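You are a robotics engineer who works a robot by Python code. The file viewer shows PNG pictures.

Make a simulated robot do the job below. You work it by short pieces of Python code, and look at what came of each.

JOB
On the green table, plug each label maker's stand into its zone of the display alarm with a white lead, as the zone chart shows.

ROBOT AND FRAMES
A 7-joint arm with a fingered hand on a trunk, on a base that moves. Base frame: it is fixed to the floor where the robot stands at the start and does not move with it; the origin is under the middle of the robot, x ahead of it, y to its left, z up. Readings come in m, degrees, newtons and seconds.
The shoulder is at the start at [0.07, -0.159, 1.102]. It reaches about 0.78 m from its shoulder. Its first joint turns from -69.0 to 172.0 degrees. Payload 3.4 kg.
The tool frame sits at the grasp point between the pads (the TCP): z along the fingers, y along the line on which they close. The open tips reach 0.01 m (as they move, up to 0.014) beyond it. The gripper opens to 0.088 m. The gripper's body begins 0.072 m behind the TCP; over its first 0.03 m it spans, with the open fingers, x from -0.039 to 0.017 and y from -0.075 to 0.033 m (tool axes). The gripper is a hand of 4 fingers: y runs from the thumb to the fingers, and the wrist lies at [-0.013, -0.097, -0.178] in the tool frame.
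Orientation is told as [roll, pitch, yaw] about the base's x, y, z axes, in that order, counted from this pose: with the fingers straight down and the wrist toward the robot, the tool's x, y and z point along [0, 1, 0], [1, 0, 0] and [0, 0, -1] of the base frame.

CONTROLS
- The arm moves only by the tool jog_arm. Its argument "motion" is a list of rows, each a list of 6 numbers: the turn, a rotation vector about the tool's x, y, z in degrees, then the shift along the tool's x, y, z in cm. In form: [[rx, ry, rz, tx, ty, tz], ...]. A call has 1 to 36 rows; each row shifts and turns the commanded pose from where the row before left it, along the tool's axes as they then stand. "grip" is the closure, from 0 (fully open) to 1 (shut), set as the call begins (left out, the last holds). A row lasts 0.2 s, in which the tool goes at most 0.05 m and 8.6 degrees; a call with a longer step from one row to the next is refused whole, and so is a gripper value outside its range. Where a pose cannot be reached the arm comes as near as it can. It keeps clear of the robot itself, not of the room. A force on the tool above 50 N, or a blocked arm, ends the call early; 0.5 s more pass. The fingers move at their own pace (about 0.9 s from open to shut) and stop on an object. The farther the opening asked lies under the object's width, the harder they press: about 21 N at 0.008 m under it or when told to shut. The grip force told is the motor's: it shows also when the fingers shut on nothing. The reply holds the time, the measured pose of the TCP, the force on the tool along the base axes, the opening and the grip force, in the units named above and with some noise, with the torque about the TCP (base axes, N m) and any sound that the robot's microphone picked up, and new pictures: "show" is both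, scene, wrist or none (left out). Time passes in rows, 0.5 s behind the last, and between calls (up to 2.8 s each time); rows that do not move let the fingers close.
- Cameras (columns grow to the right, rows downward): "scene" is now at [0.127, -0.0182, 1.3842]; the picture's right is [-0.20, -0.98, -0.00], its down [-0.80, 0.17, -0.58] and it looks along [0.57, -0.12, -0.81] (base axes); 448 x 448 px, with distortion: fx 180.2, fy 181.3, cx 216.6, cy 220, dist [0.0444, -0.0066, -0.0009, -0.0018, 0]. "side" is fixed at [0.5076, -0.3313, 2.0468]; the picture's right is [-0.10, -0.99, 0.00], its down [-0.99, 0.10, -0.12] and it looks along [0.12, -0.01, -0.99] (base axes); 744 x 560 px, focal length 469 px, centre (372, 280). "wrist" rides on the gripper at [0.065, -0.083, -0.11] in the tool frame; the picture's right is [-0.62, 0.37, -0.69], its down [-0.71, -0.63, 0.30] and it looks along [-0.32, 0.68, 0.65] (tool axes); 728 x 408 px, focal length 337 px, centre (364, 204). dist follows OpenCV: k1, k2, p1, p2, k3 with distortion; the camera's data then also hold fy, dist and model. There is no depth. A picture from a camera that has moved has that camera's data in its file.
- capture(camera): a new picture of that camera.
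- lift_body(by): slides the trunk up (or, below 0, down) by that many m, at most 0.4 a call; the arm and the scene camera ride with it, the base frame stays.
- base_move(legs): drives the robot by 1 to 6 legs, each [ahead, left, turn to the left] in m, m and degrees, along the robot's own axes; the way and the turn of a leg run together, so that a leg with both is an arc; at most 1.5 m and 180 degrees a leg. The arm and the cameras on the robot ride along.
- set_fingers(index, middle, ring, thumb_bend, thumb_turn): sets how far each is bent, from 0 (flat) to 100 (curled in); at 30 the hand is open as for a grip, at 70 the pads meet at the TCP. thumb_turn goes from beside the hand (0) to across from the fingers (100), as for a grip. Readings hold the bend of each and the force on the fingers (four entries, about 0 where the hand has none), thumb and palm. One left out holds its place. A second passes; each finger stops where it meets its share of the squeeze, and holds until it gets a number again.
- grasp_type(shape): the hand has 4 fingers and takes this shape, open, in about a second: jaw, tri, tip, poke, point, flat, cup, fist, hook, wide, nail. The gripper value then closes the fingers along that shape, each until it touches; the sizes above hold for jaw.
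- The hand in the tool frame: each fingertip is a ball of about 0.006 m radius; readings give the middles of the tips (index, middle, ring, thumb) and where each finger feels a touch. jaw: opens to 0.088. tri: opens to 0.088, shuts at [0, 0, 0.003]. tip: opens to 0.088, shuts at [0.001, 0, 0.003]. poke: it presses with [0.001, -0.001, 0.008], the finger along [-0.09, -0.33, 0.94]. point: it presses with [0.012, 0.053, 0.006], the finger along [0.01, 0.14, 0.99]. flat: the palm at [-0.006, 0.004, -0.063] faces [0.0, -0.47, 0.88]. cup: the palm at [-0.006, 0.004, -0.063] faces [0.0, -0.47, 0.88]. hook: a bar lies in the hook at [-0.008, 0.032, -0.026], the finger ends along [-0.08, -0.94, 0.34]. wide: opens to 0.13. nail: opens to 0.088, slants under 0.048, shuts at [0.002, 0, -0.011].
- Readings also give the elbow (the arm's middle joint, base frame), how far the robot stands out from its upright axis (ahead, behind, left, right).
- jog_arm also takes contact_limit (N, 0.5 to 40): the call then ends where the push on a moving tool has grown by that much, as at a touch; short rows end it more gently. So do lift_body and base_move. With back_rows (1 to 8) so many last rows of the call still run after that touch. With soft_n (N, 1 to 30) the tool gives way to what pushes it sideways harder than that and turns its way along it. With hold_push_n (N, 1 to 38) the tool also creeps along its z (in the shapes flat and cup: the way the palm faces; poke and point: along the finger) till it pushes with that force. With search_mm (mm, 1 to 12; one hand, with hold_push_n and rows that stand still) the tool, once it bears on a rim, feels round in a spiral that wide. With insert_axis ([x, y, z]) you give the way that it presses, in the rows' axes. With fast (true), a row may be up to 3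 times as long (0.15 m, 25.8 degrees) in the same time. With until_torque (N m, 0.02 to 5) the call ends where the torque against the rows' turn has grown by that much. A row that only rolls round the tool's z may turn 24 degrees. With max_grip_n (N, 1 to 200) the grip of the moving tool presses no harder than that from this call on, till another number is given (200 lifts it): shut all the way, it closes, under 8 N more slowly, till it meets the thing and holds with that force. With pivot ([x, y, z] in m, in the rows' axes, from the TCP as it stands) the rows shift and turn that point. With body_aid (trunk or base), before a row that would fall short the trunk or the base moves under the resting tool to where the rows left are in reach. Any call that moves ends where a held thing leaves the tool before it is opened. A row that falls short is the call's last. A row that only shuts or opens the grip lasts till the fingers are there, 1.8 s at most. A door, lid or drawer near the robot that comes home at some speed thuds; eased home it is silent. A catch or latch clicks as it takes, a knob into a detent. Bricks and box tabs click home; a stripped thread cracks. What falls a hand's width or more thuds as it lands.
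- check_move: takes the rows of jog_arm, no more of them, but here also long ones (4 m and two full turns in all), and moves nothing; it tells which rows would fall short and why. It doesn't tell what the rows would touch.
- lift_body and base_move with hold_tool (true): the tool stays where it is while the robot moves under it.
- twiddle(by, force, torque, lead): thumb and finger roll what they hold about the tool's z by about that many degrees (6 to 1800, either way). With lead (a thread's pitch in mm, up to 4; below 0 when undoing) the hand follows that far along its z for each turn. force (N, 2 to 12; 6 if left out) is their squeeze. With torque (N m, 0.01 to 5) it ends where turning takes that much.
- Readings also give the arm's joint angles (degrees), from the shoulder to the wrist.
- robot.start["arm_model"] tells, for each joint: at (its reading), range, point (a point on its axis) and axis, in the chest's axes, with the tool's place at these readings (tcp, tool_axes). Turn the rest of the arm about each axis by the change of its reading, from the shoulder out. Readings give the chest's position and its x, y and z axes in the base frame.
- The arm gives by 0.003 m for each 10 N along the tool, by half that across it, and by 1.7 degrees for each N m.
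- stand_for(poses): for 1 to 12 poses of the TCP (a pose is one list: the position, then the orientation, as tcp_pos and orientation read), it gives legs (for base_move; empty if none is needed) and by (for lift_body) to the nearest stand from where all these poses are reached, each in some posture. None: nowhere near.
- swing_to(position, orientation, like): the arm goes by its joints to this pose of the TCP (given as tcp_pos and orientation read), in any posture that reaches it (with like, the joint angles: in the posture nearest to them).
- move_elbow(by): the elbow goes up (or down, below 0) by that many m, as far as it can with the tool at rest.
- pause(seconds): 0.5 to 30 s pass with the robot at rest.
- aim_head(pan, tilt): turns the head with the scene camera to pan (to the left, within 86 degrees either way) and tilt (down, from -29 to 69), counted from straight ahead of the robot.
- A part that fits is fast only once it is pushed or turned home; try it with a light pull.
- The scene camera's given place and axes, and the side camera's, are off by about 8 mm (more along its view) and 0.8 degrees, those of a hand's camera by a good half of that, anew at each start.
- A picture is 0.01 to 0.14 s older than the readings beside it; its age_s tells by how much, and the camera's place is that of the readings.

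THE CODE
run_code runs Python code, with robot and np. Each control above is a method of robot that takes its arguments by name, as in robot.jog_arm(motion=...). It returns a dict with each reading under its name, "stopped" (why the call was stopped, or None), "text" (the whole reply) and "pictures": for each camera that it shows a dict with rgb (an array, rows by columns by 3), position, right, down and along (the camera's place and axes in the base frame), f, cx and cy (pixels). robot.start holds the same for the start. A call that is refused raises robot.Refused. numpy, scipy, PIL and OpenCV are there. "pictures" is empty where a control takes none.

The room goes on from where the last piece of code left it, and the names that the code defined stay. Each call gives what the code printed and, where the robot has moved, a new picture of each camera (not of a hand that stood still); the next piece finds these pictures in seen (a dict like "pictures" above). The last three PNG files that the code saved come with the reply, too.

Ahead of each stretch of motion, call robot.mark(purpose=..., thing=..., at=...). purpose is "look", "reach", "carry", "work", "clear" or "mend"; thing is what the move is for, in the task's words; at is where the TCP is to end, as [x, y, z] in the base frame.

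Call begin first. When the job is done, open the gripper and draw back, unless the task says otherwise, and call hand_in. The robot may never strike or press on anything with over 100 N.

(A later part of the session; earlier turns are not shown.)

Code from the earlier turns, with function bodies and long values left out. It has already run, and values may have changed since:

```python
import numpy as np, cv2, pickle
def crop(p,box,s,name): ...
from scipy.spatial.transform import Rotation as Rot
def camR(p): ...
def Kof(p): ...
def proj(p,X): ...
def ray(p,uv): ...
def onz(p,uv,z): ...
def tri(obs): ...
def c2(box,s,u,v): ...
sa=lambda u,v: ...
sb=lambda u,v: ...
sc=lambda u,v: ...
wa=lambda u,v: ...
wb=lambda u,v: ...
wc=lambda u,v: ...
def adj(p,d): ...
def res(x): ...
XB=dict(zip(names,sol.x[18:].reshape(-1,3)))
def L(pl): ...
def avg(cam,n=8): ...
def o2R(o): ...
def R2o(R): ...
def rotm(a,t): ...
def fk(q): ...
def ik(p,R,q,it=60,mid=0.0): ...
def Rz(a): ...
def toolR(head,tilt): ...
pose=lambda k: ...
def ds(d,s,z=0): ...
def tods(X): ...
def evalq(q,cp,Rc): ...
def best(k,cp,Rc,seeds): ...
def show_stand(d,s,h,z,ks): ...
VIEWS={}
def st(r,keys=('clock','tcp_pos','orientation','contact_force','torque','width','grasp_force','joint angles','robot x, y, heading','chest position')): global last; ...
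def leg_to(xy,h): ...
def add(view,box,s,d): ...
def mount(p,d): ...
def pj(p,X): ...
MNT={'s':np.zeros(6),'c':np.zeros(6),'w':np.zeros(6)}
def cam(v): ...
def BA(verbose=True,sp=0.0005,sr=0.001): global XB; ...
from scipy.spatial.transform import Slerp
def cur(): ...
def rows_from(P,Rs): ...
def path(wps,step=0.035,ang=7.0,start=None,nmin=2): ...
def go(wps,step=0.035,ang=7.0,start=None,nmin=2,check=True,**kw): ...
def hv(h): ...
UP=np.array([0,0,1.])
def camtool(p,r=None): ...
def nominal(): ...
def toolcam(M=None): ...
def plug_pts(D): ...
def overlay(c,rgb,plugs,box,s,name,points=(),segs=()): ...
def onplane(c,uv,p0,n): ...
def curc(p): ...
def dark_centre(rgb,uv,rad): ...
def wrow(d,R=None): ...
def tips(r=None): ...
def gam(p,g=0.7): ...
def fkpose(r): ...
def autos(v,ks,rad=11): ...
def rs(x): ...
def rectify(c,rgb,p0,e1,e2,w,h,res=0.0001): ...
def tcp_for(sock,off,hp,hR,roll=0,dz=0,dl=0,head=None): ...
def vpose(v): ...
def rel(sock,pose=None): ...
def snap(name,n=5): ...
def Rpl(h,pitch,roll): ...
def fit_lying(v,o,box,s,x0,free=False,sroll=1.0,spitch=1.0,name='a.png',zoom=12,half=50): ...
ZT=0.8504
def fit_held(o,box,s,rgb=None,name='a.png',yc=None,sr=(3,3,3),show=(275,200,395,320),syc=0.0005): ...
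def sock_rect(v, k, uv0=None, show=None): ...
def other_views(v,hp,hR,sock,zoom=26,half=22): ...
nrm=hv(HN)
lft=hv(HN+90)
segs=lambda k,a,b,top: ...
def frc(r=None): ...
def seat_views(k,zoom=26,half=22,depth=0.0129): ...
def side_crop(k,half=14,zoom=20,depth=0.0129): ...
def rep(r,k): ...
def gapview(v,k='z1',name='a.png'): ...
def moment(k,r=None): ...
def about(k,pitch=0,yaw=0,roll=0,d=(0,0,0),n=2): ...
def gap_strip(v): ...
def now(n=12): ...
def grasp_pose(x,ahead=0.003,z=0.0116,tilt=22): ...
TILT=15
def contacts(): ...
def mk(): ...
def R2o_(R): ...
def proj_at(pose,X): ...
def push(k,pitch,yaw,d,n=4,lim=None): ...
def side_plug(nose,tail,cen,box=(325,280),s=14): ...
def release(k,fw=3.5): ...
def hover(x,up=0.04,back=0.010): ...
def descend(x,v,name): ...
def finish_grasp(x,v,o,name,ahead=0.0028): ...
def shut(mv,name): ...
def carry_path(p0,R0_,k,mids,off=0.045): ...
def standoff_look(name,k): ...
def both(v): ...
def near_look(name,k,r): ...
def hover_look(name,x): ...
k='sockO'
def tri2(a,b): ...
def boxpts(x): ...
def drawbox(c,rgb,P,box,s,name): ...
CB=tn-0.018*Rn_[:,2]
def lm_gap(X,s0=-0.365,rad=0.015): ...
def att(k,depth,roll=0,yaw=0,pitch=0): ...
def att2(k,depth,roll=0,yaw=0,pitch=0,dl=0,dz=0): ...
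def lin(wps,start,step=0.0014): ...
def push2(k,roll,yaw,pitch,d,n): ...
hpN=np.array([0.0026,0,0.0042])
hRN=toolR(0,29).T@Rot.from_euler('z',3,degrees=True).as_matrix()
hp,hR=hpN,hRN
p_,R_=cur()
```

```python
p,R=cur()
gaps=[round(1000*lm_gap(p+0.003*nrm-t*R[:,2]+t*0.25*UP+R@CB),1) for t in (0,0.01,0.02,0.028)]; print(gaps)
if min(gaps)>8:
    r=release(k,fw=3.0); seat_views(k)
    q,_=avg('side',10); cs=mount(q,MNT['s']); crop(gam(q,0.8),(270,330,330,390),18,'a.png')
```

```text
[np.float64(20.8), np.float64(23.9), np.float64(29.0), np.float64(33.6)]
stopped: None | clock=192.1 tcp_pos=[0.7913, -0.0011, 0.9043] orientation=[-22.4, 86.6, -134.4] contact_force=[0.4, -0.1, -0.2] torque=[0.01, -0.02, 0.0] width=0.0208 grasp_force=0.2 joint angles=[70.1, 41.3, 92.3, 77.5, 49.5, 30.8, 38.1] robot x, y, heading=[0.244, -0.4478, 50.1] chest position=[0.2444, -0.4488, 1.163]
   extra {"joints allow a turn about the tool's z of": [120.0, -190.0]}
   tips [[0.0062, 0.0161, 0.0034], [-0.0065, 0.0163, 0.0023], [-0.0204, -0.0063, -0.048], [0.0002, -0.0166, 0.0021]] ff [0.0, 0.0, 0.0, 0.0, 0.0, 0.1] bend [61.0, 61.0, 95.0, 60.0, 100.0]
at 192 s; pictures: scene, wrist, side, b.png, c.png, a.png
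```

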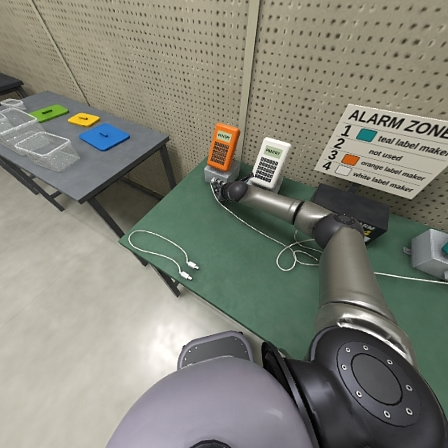

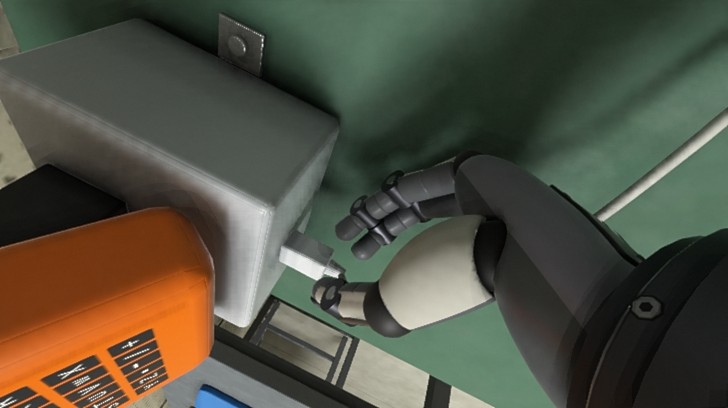

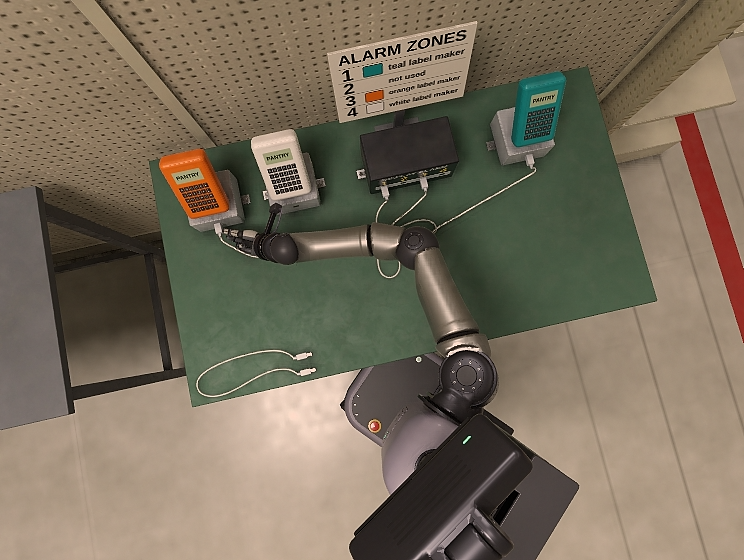

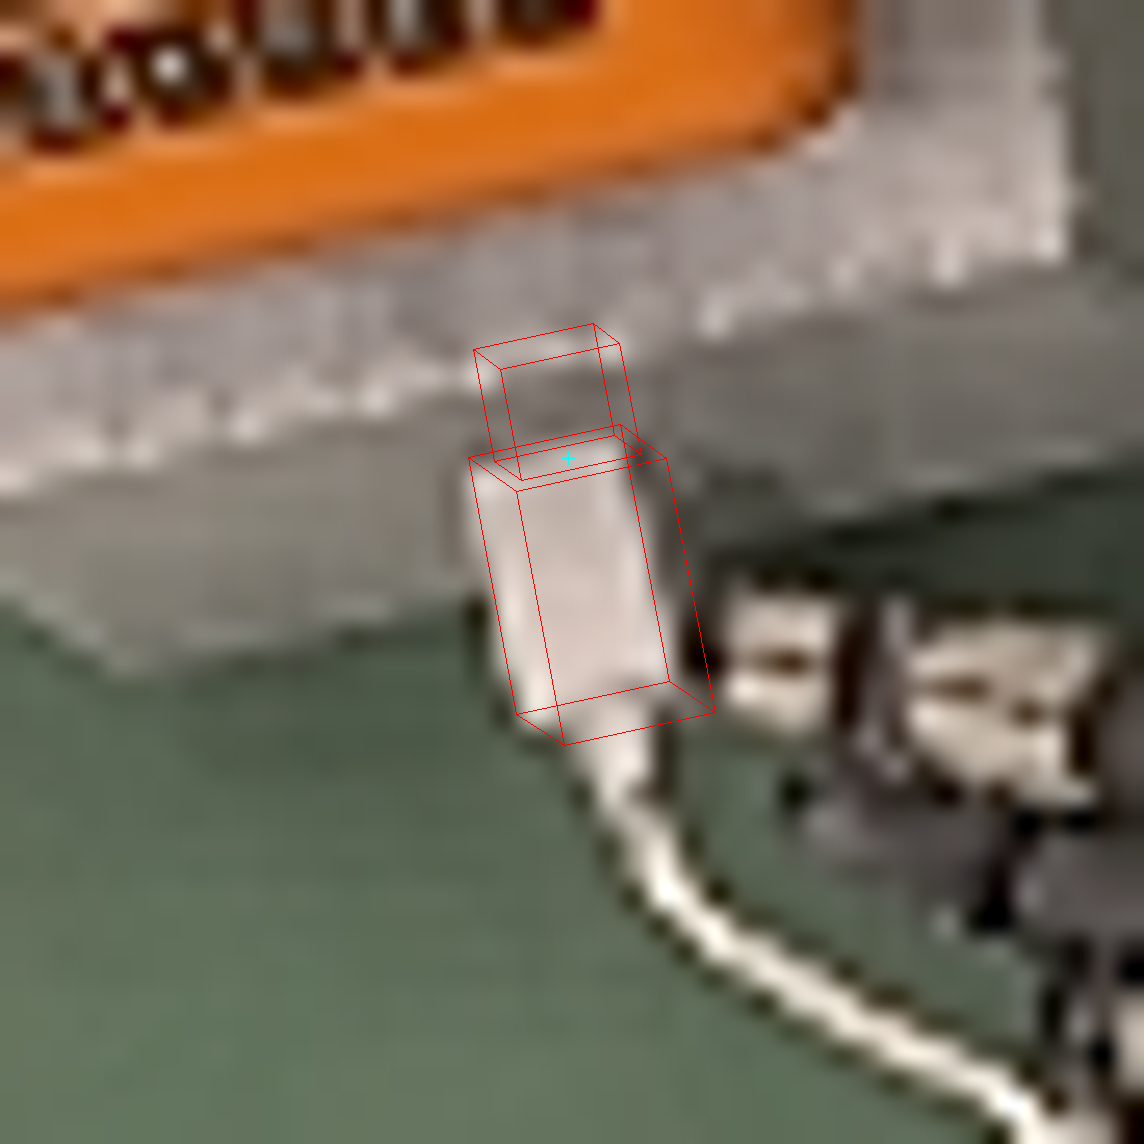

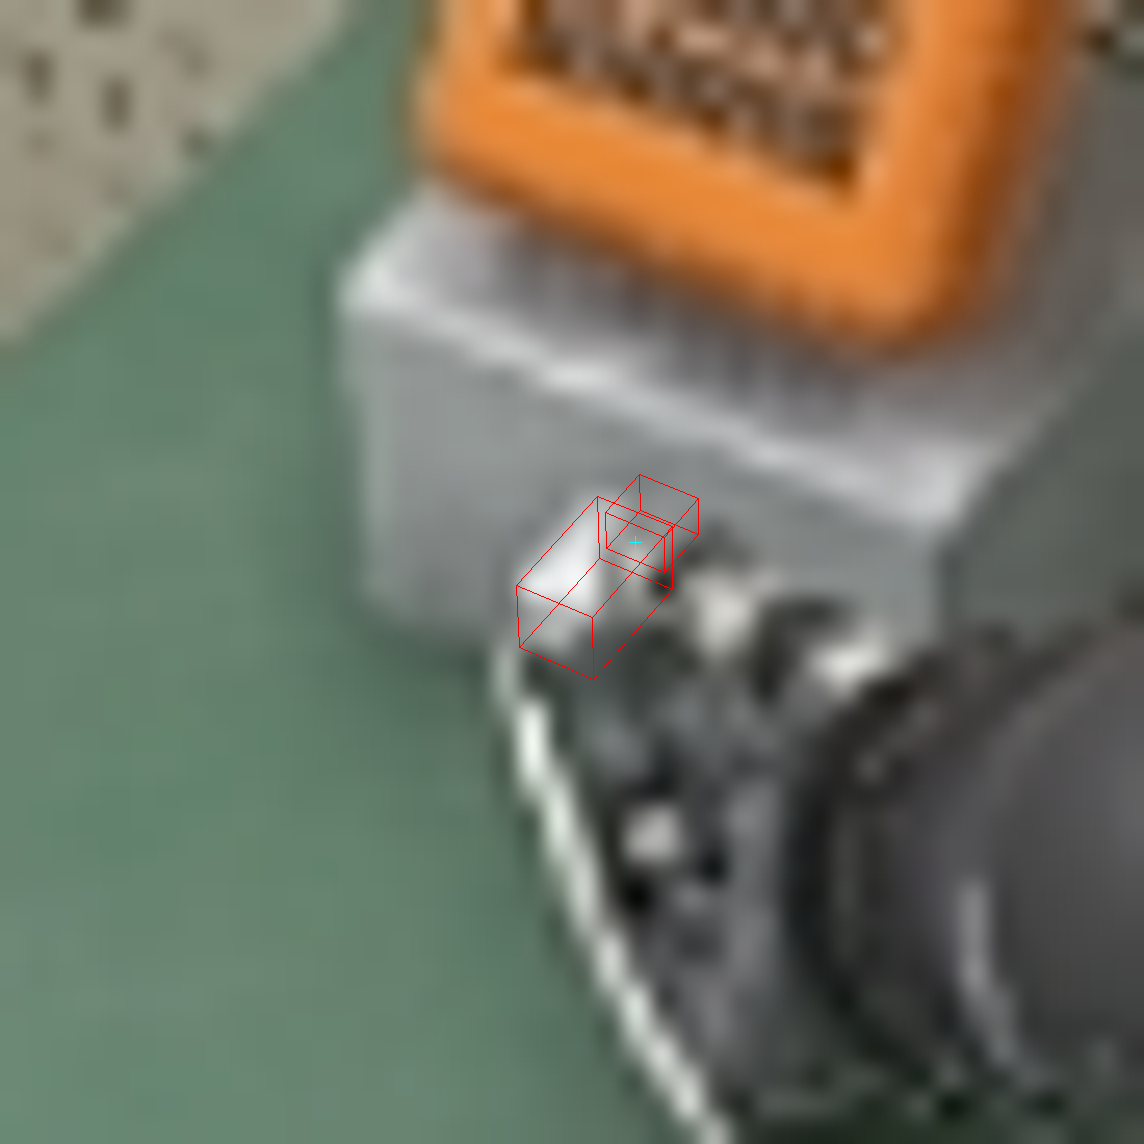

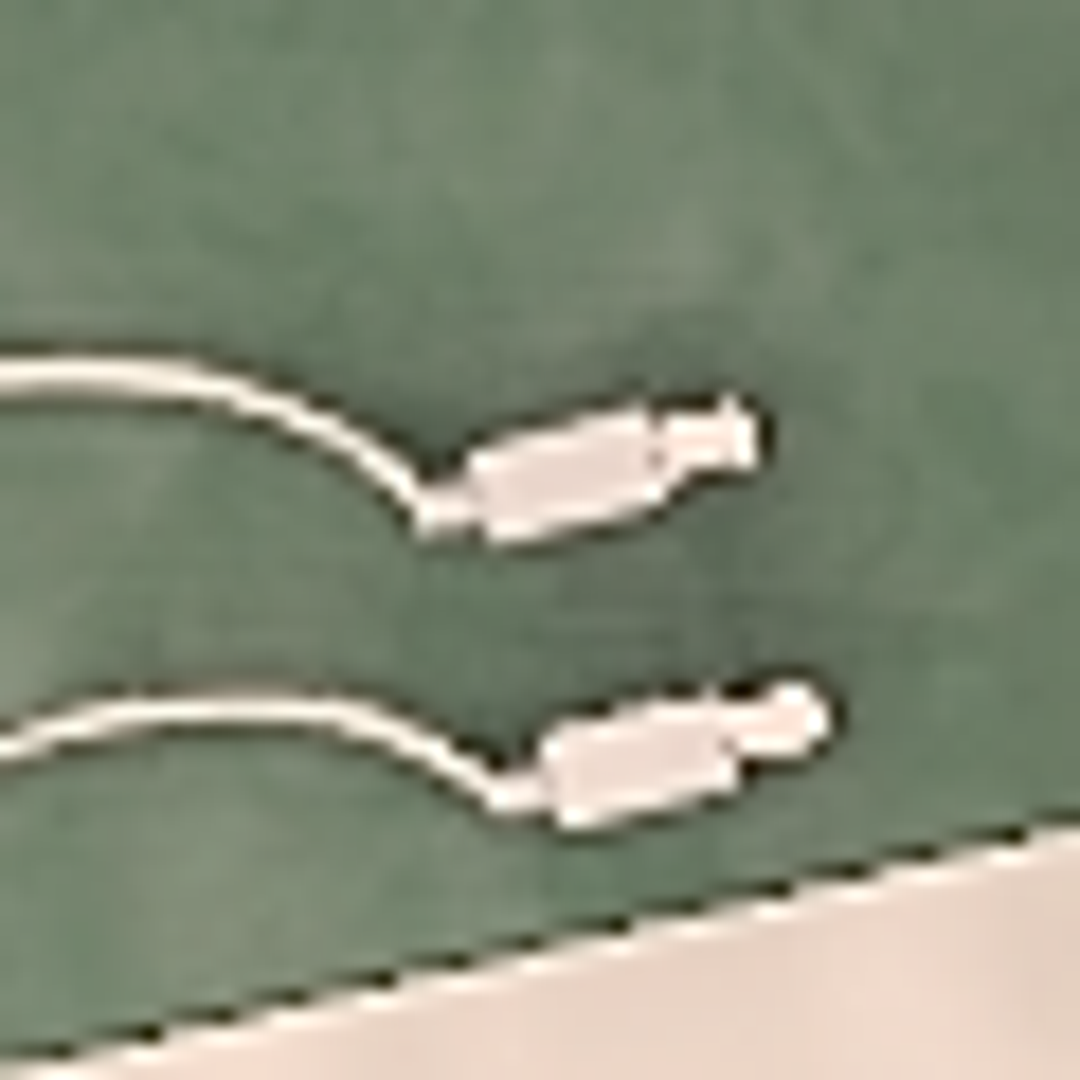

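```python
xC1=side_plug((757,433),(417,515),(566,476),box=(270,330),s=18); xC2=side_plug((828,715),(488,798),(640,762),box=(270,330),s=18); print(xC1,xC2,tods(xC1[:3]),tods(xC2[:3]))
p0,R0_=cur(); ph,Rh=hover(xC1)
sl=Slerp([0,1],Rot.from_matrix([R0_,Rh])); print(np.degrees(Rot.from_matrix(R0_.T@Rh).magnitude()))
wp=[(p0-0.008*nrm+0.045*UP,R0_),(p0-0.09*nrm-0.02*lft+0.085*UP,sl(0.2).as_matrix()),(np.array([0.54,-0.11,0.955]),sl(0.82).as_matrix()),(ph,Rh)]
rows=path(wp,0.04,7.0,(p0,R0_)); c=robot.check_move(motion=rows); print(len(rows),c['text'])
def sweep(rows,p,R):
    out=[]
    for w in rows:
        p=p+R@(np.array(w[3:])/100); R=R@Rot.from_rotvec(np.radians(w[:3])).as_matrix(); out.append((p,R))
    return out
sw=sweep(rows,p0,R0_)
print('cam gaps',[int(1000*min(lm_gap(p+R@CB,s) for s in(-0.165,-0.365))) for p,R in sw])
print('wrist gaps',[int(1000*min(lm_gap(p+R@[-0.013,-0.097,-0.178],s,0.045) for s in(-0.165,-0.365))) for p,R in sw])
```

```text
[  0.4733  -0.1486   0.858  -82.2324   0.       0.    ] [  0.4336  -0.1555   0.858  -82.1209   0.       0.    ] [ 0.0592 -0.297   0.858 ] [ 0.0189 -0.2991  0.858 ]
108.98042582765196
19 every row is in reach
fingertips at the last pose, as now bent (base frame): [[0.456, -0.147, 0.9], [0.455, -0.133, 0.897], [0.473, -0.104, 0.942], [0.488, -0.135, 0.9]]
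cam gaps [50, 70, 100, 136, 166, 185, 200, 213, 223, 231, 238, 243, 248, 253, 258, 263, 266, 271, 274]
wrist gaps [109, 129, 163, 201, 233, 252, 267, 279, 287, 291, 291, 289, 286, 282, 277, 272, 264, 258, 256]
at 192 s; pictures: scene, wrist, side
```

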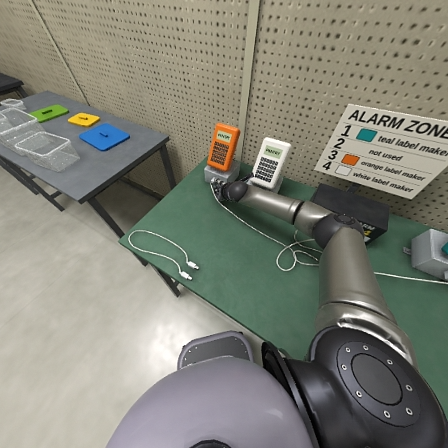

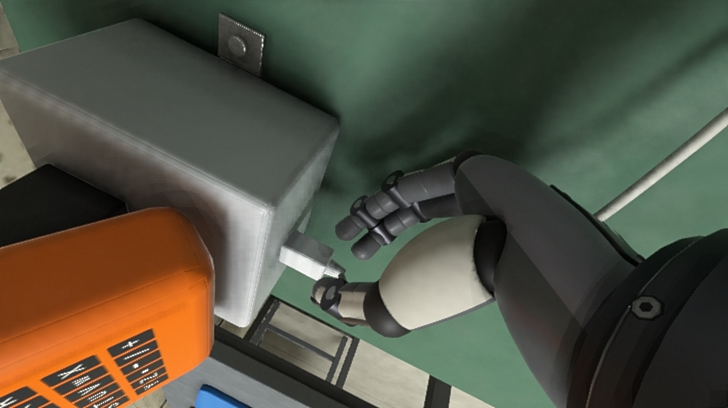

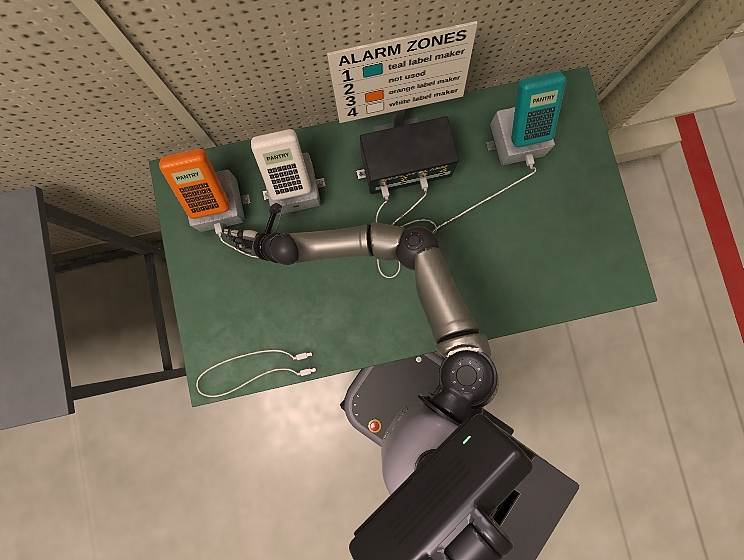

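```python
robot.mark(purpose='reach',thing="plug of the white lead for the white label maker's stand",at=grasp_pose(xC1,tilt=TILT)[0].round(4).tolist())
r=st(robot.jog_arm(motion=rows,grip=0.73,show='wrist')); tips(); box=hover_look('w56',xC1)
```

```text
stopped: None | clock=196.4 tcp_pos=[0.4709, -0.1371, 0.9008] orientation=[15.1, 0.2, -172.5] contact_force=[0.0, -0.1, 0.3] torque=[-0.03, 0.0, -0.02] width=0.0239 grasp_force=0.1 joint angles=[71.5, 21.4, 98.8, 83.6, 111.8, 93.7, 109.4] robot x, y, heading=[0.244, -0.4479, 50.1] chest position=[0.2436, -0.4477, 1.1614]
   extra {"joints allow a turn about the tool's z of": [50.0, -290.0]}
   tips [[0.0069, 0.018, 0.0034], [-0.0075, 0.0172, 0.0042], [-0.0212, -0.0055, -0.0475], [0.0, -0.0197, 0.0015]] ff [0.0, 0.1, 0.0, 0.0, 0.1, 0.0] bend [59.0, 59.0, 95.0, 59.0, 100.0]
(240, 222, 340, 322)
at 196 s; pictures: scene, wrist, side, a.png
```

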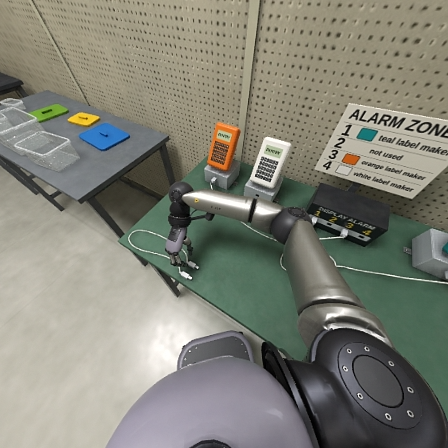

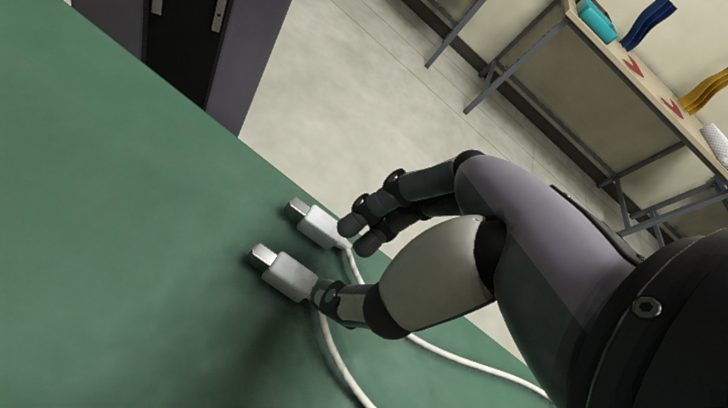

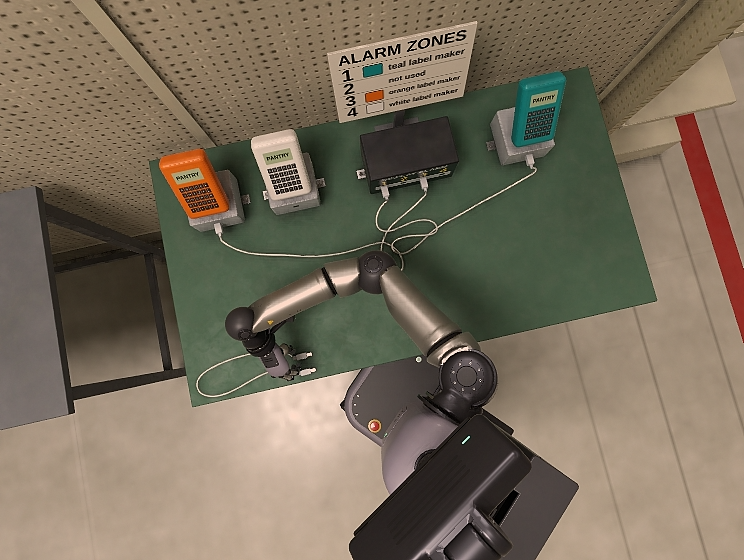

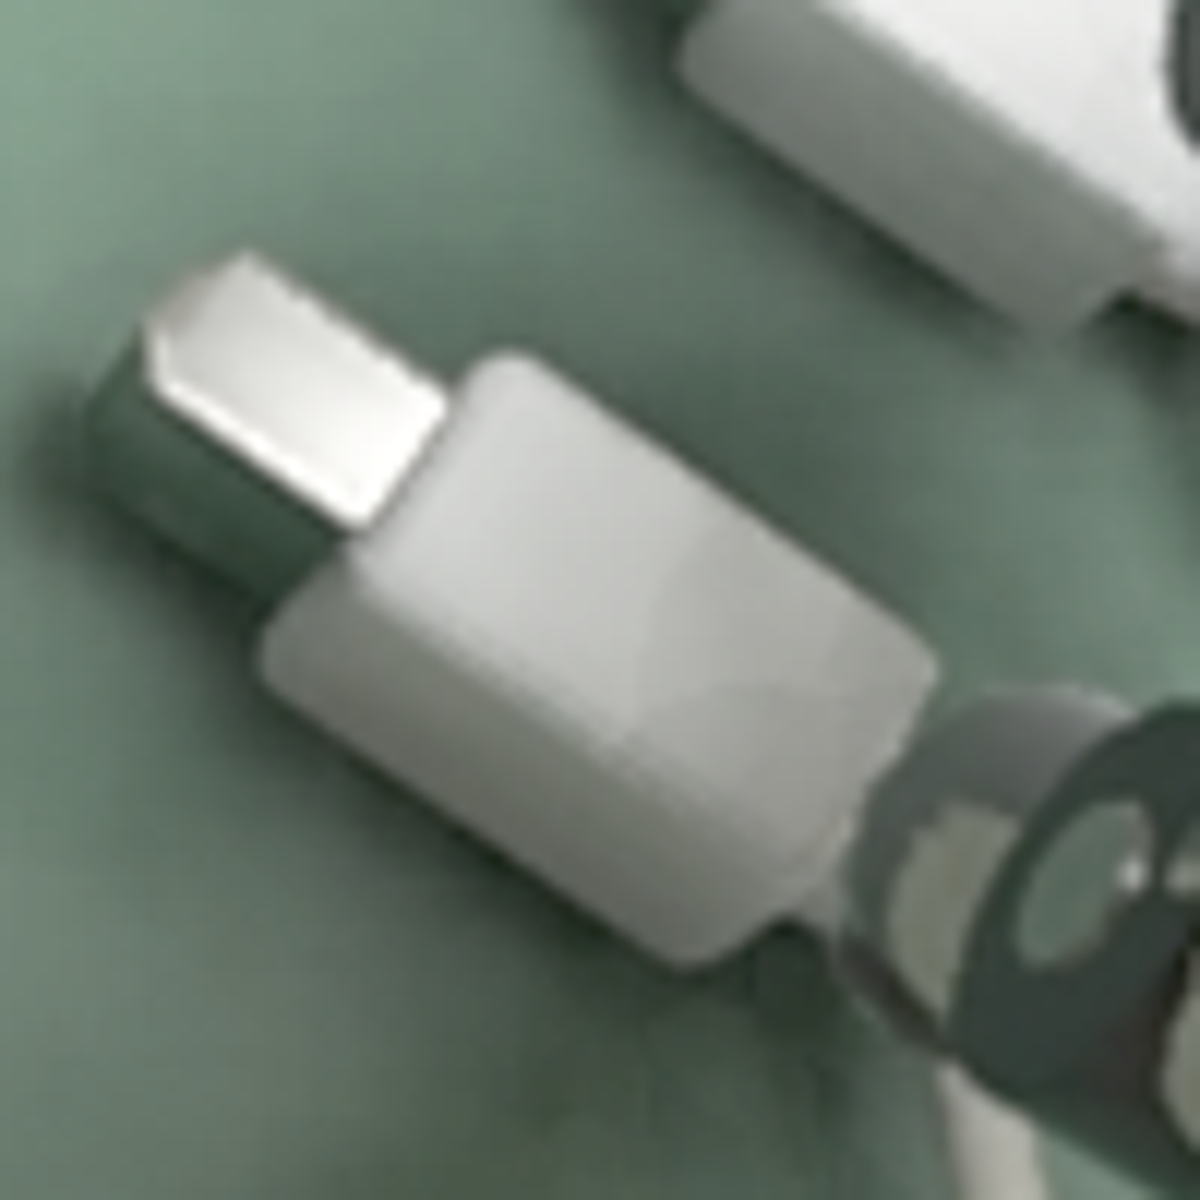

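```python
o={'Nrt':(250,247),'Nlt':(152,385),'Nlu':(88,475),'nlt':(360,532),'frt':(503,335),'flt':(345,570),'flu':(245,675),'brt':(955,665),'blt':(795,905),'blu':(690,985)}
xC1=fit_lying('w56',o,box,12,xC1,name='b.png')
pg=descend(xC1,'w56','w57')
```

```text
lying [ 0.4757 -0.1513  0.8581] head,pitch,roll [-82.2   0.6  -0.8] [] res [ 1.5  1.8  0.3 -0.7  0.1 -0.6  0.4 -0.4  0.2  1.2 -2.6  0.  -0.8 -0.4 -1.4 -0.7  2.5 -0.3 -0.4  0.2  0.2  0.6 -0.8]
stopped: None | clock=198.9 tcp_pos=[0.4754, -0.1462, 0.8626] orientation=[14.6, 0.0, -172.4] contact_force=[0.8, -0.1, 0.2] torque=[0.0, -0.01, -0.02] width=0.0239 grasp_force=0.0 joint angles=[66.7, 22.6, 98.3, 82.8, 107.9, 91.6, 105.7] robot x, y, heading=[0.244, -0.4479, 50.1] chest position=[0.2446, -0.4479, 1.1635]
   extra {"joints allow a turn about the tool's z of": [60.0, -280.0]}
   rows 6 err mm [ 0.1  2.3 -0.2] deg [ 0.4   0.05 -0.15]
   tips [[0.0069, 0.018, 0.0034], [-0.0075, 0.0172, 0.0042], [-0.0212, -0.0055, -0.0475], [0.0, -0.0197, 0.0015]] ff [0.0, 0.1, 0.0, 0.0, 0.0, 0.0] bend [59.0, 59.0, 95.0, 59.0, 100.0]
touch None TCP [ 0.4754 -0.1468  0.8635] want [ 0.4753 -0.1485  0.8628]
at 199 s; pictures: scene, wrist, side, b.png, a.png
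```

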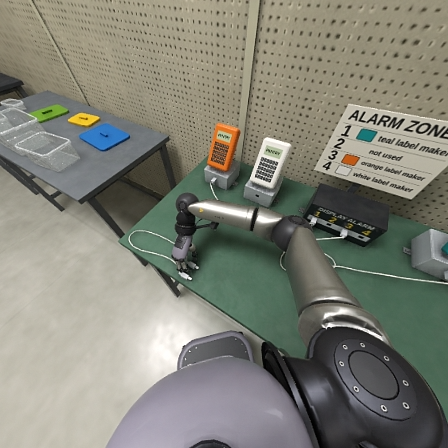

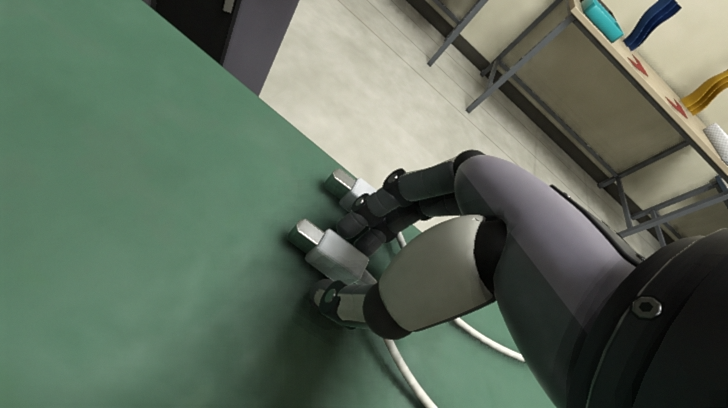

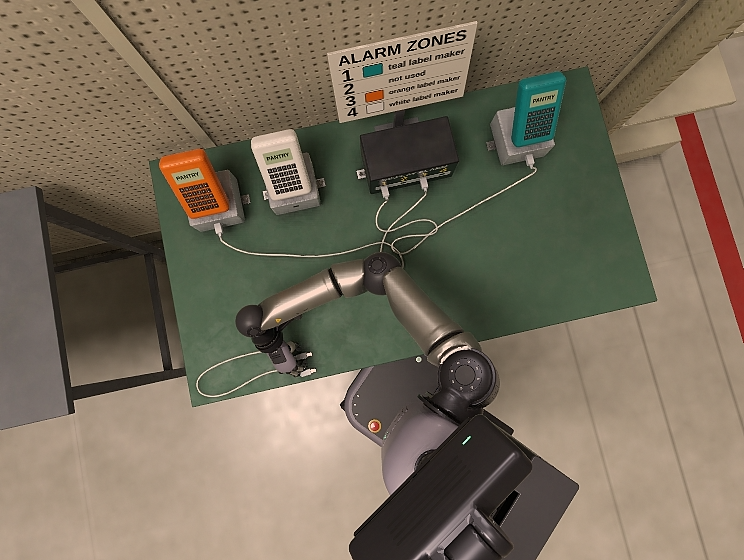

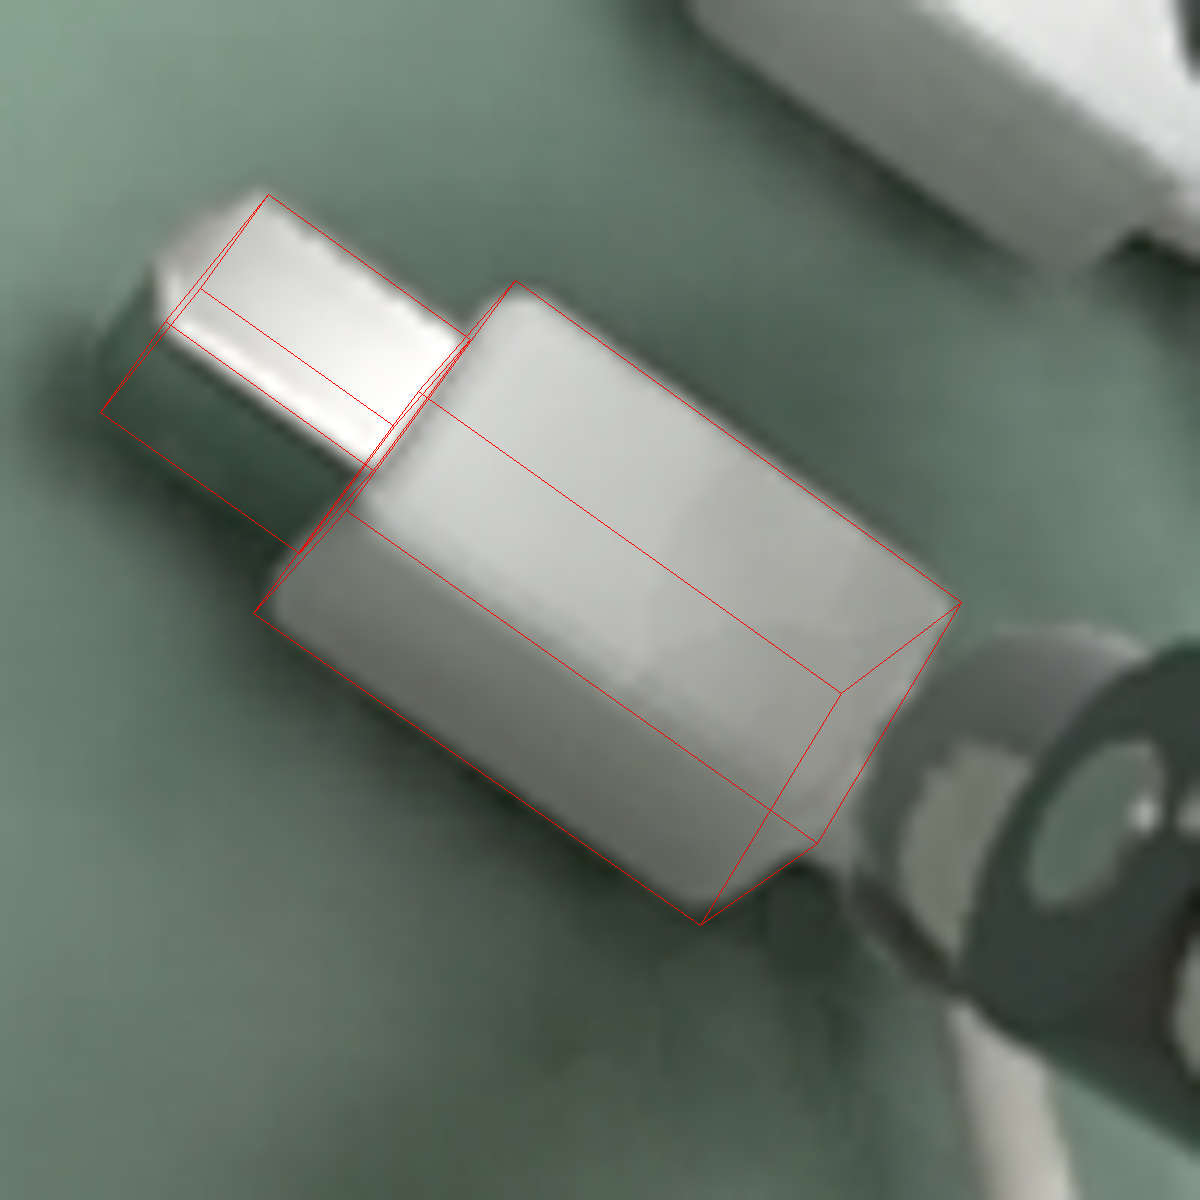

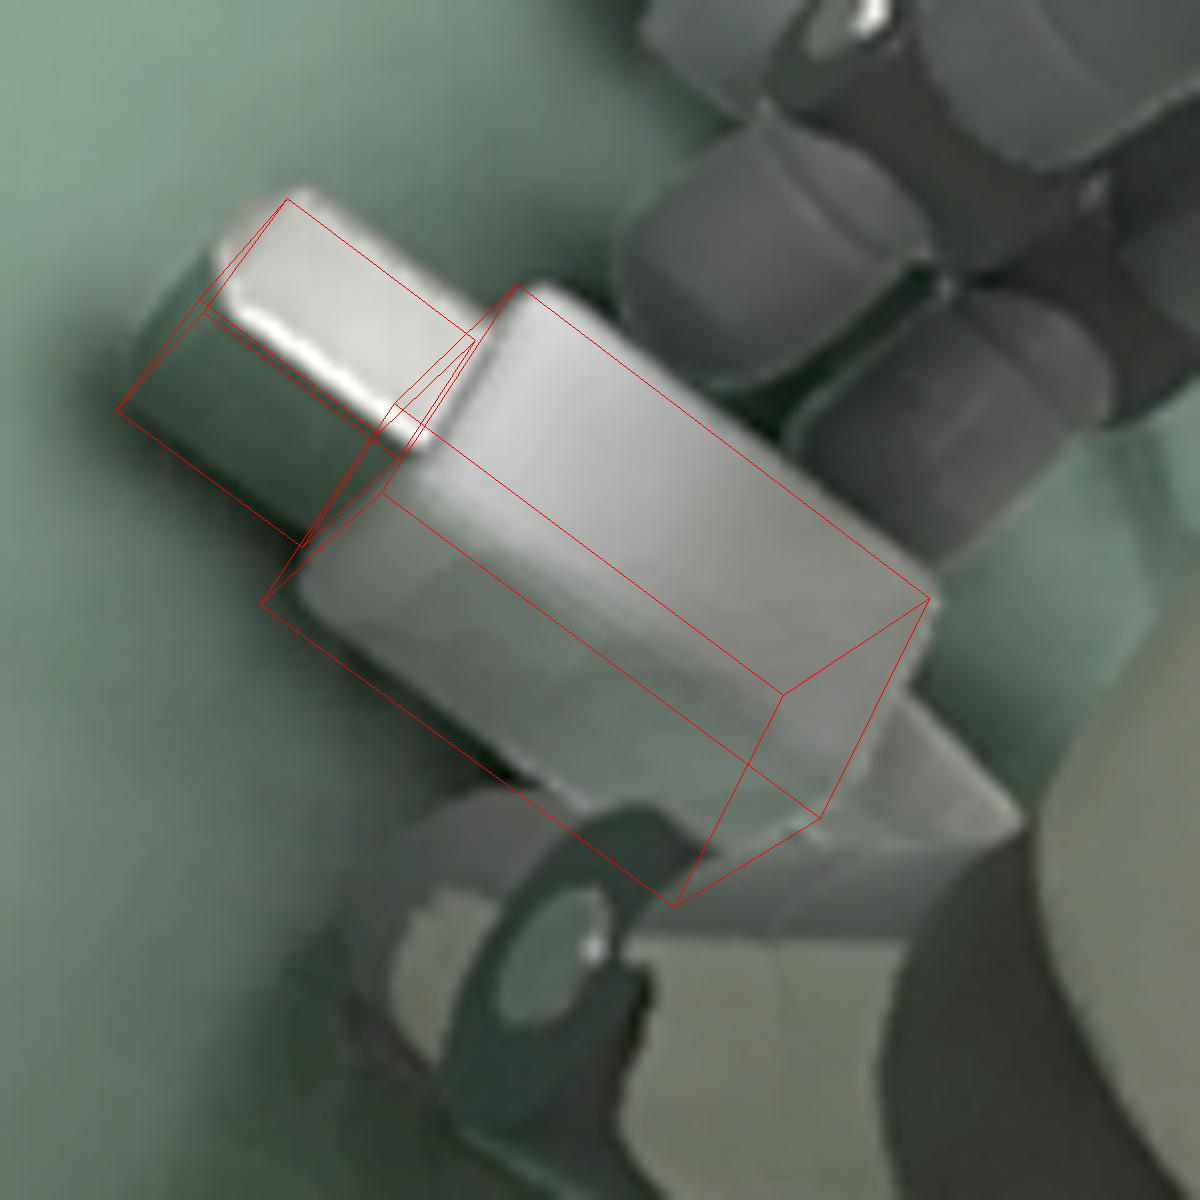

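```python
o={'Nrt':(305,183),'Nlt':(228,312),'Nlu':(140,402),'nlt':(425,455),'frt':(540,265),'flt':(405,482),'flu':(285,595),'brt':(955,590)}
xC1,mv=finish_grasp(xC1,'w57',o,'w58',ahead=0.0032)
if np.linalg.norm(mv)<0.004: shut(mv-0.001*UP,'w58')
```

```text
lying [ 0.4744 -0.1508  0.8585] head,pitch,roll [-81.7   0.5  -1.6] [] res [ 1.5  2.2 -0.3 -1.7  0.2 -0.  -0.8 -1.5 -0.2  2.8  0.2  0.7  0.1 -0.5 -1.1 -1.7  1.1  0.5 -0.8]
plug from TCP: ahead,left,up [ 3.8 -1.5 -5.1]
move [-1.4 -0.8  0. ]
stopped: None | clock=200.5 tcp_pos=[0.4737, -0.1474, 0.8626] orientation=[14.6, 0.0, -172.4] contact_force=[0.2, 0.4, 2.4] torque=[-0.02, 0.02, 0.01] width=0.0075 grasp_force=21.3 joint angles=[66.6, 22.7, 98.3, 83.1, 107.9, 91.5, 105.8] robot x, y, heading=[0.244, -0.4479, 50.1] chest position=[0.2445, -0.448, 1.1635]
   extra {'mean force': [-0.26, 0.05, 1.41], 'touch': [[0.0064, 0.0079, 0.0025], [-0.012, 0.0038, 0.004], None, [0.0003, -0.0082, 0.0019]], "joints allow a turn about the tool's z of": [60.0, -280.0]}
   tips [[0.0054, 0.0115, 0.0032], [-0.0118, 0.0061, 0.0027], [-0.0207, -0.0054, -0.0499], [0.0013, -0.0109, 0.0018]] ff [11.4, 9.2, 0.0, 0.0, 20.8, 0.0] bend [66.0, 70.0, 98.0, 66.0, 100.0]
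at 200 s; pictures: scene, wrist, side, a.png
```

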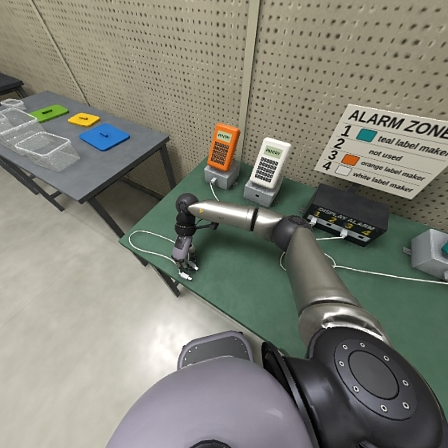

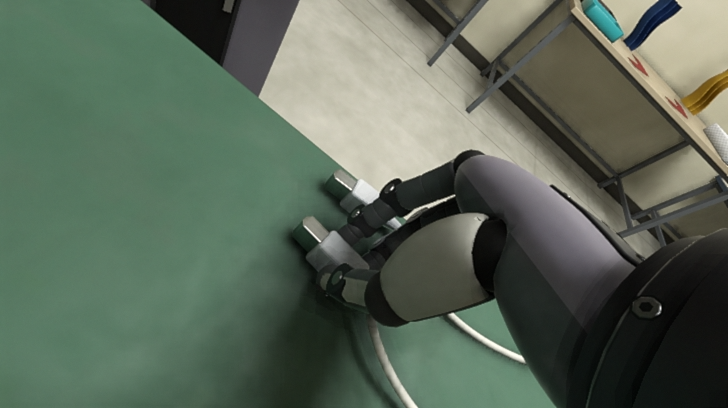

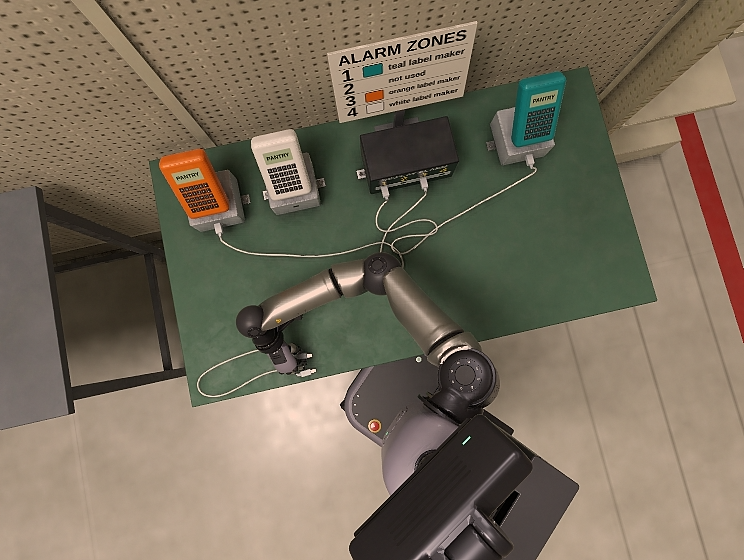

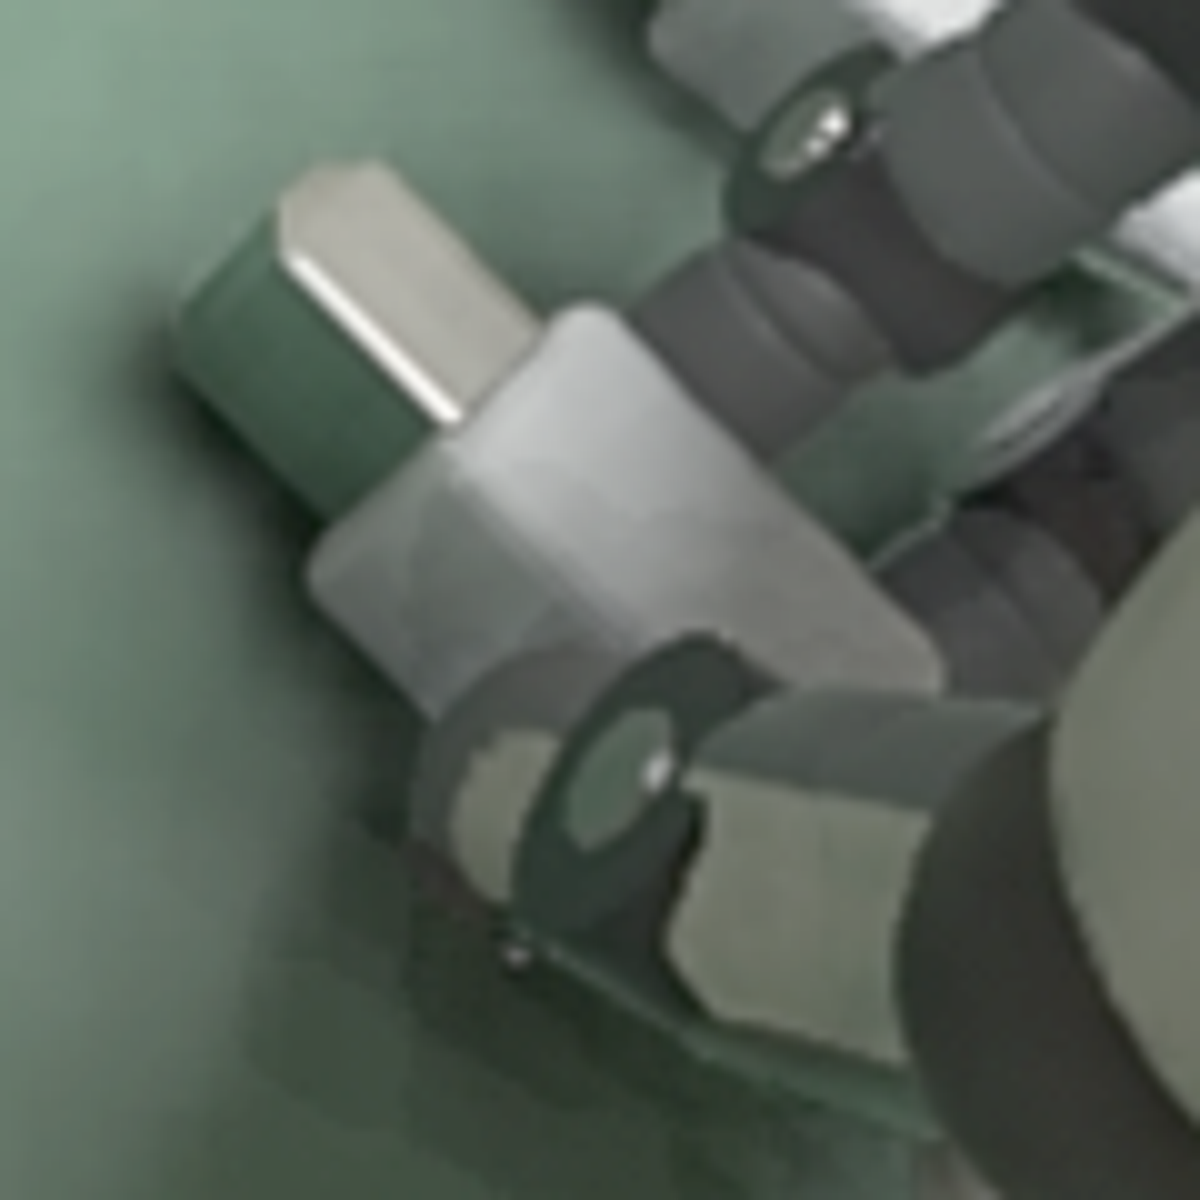

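```python
o={'Nrt':(378,156),'Nlt':(293,258),'Nlu':(180,380),'nlt':(458,425),'frt':(590,285),'flt':(445,455),'flu':(295,578),'brt':(958,668)}
hp,hR=fit_held(o,(275,200),10,gam(VIEWS['w58'],0.6),'a.png',sr=(8,8,20),syc=0.001); contacts()
p,R=both('w58'); Rp_=R@hR; print(p+R@hp,np.degrees(np.arctan2(Rp_[1,0],Rp_[0,0])))
```

```text
held: centre [ 1.9 -0.7  4.1] nose [26.6  3.2 10.3] roll,pitch(down+),yaw [ 6.1 -1.4 -8.7] res [ 0.7  3.8 -1.2 -0.8 -0.8 -2.8  0.8  0.6  0.5  0.3 -0.2 -1.  -0.3  1.   0.9 -1.6 -0.3  0.8 -0.2 -0.4]
   i [ 5.2 -7.6  3.4]
   m [-12.7  -6.8  -2.6]
   t [-3.2  7.2  1. ]
[ 0.475  -0.1499  0.86  ] -91.15770820873742
at 200 s; pictures: a.png
```

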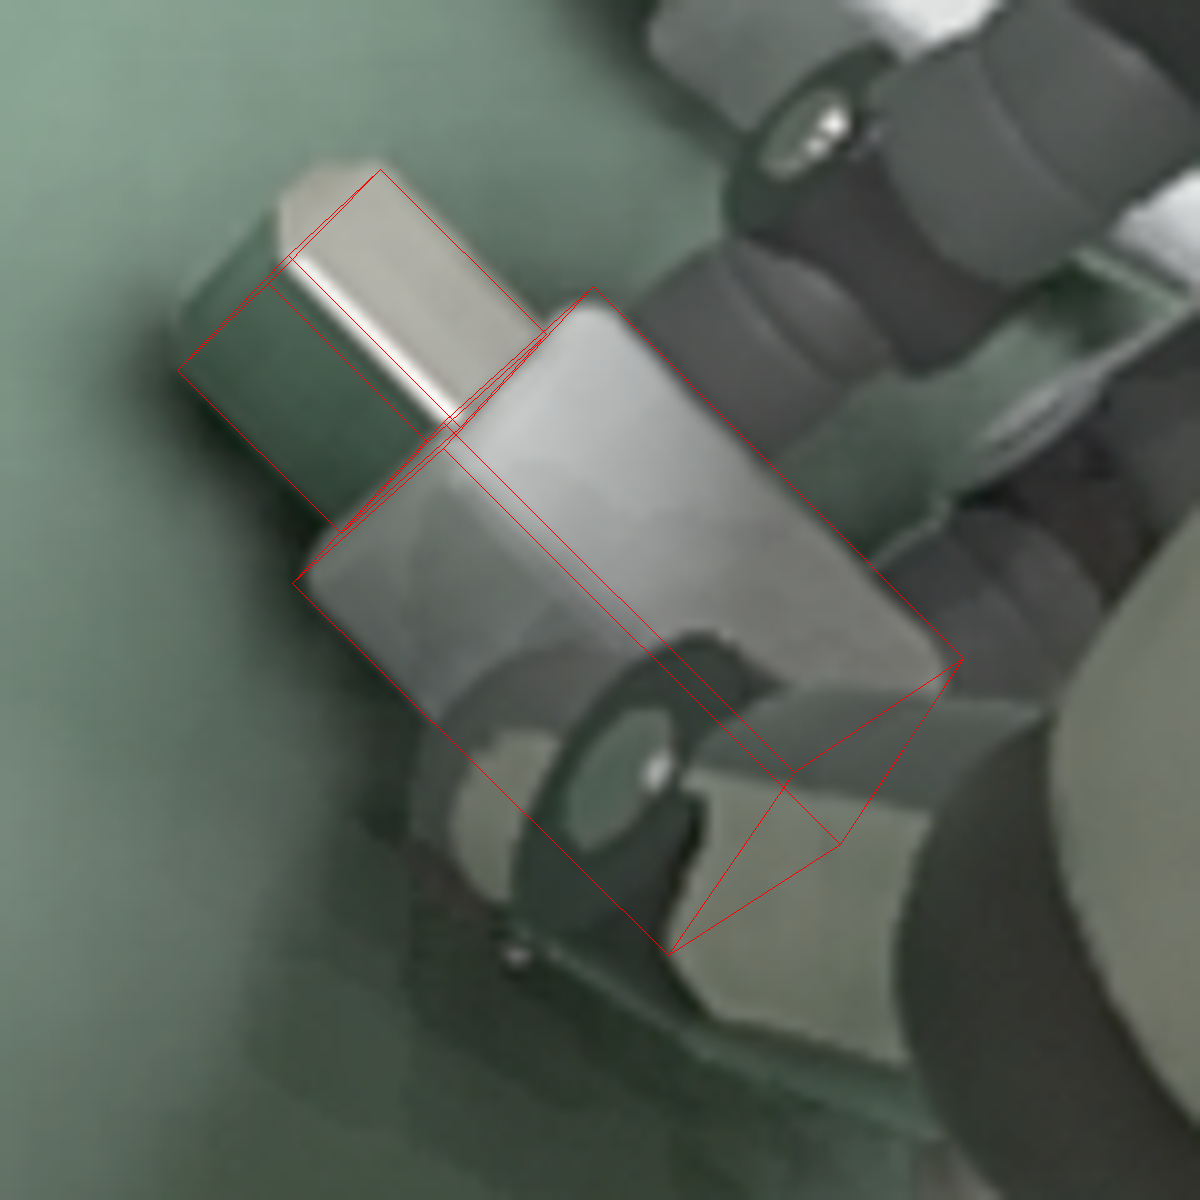

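```python
xg=np.array([0.475,-0.1499,ZT+0.0076,-87.5,0,0]); pg,Rg=grasp_pose(xg,ahead=0.0015,z=0.012,tilt=TILT)
robot.mark(purpose='mend',thing="grip the white lead's plug anew, centred",at=pg.round(4).tolist())
s0=both('w58'); print((1000*(pg-s0[0])).round(1))
r=st(robot.jog_arm(motion=[[0]*6]+path([(pg,Rg)],0.01,4,s0),grip=0.78,show='wrist')); tips()
snap('w59'); crop(gam(VIEWS['w59'],0.6),(275,200,395,320),10,'a.png')
```

```text
[ 1.  -1.3 -1.1]
stopped: None | clock=202.5 tcp_pos=[0.4732, -0.147, 0.8632] orientation=[14.8, 0.0, -177.3] contact_force=[-1.5, -0.8, 5.5] torque=[0.06, 0.09, 0.02] width=0.0191 grasp_force=0.0 joint angles=[66.1, 24.7, 98.7, 85.0, 108.1, 88.8, 109.7] robot x, y, heading=[0.244, -0.4479, 50.1] chest position=[0.2441, -0.4494, 1.1634]
   extra {'touch': [None, [-0.0155, 0.0134, 0.0099], None, None], "joints allow a turn about the tool's z of": [50.0, -290.0]}
   tips [[0.0058, 0.0159, 0.0034], [-0.012, 0.0154, 0.0029], [-0.0207, -0.0054, -0.0499], [0.0017, -0.0172, 0.0027]] ff [0.0, 4.8, 0.0, 0.0, 0.0, 0.0] bend [61.0, 61.0, 98.0, 62.0, 100.0]
at 203 s; pictures: scene, wrist, side, a.png
```

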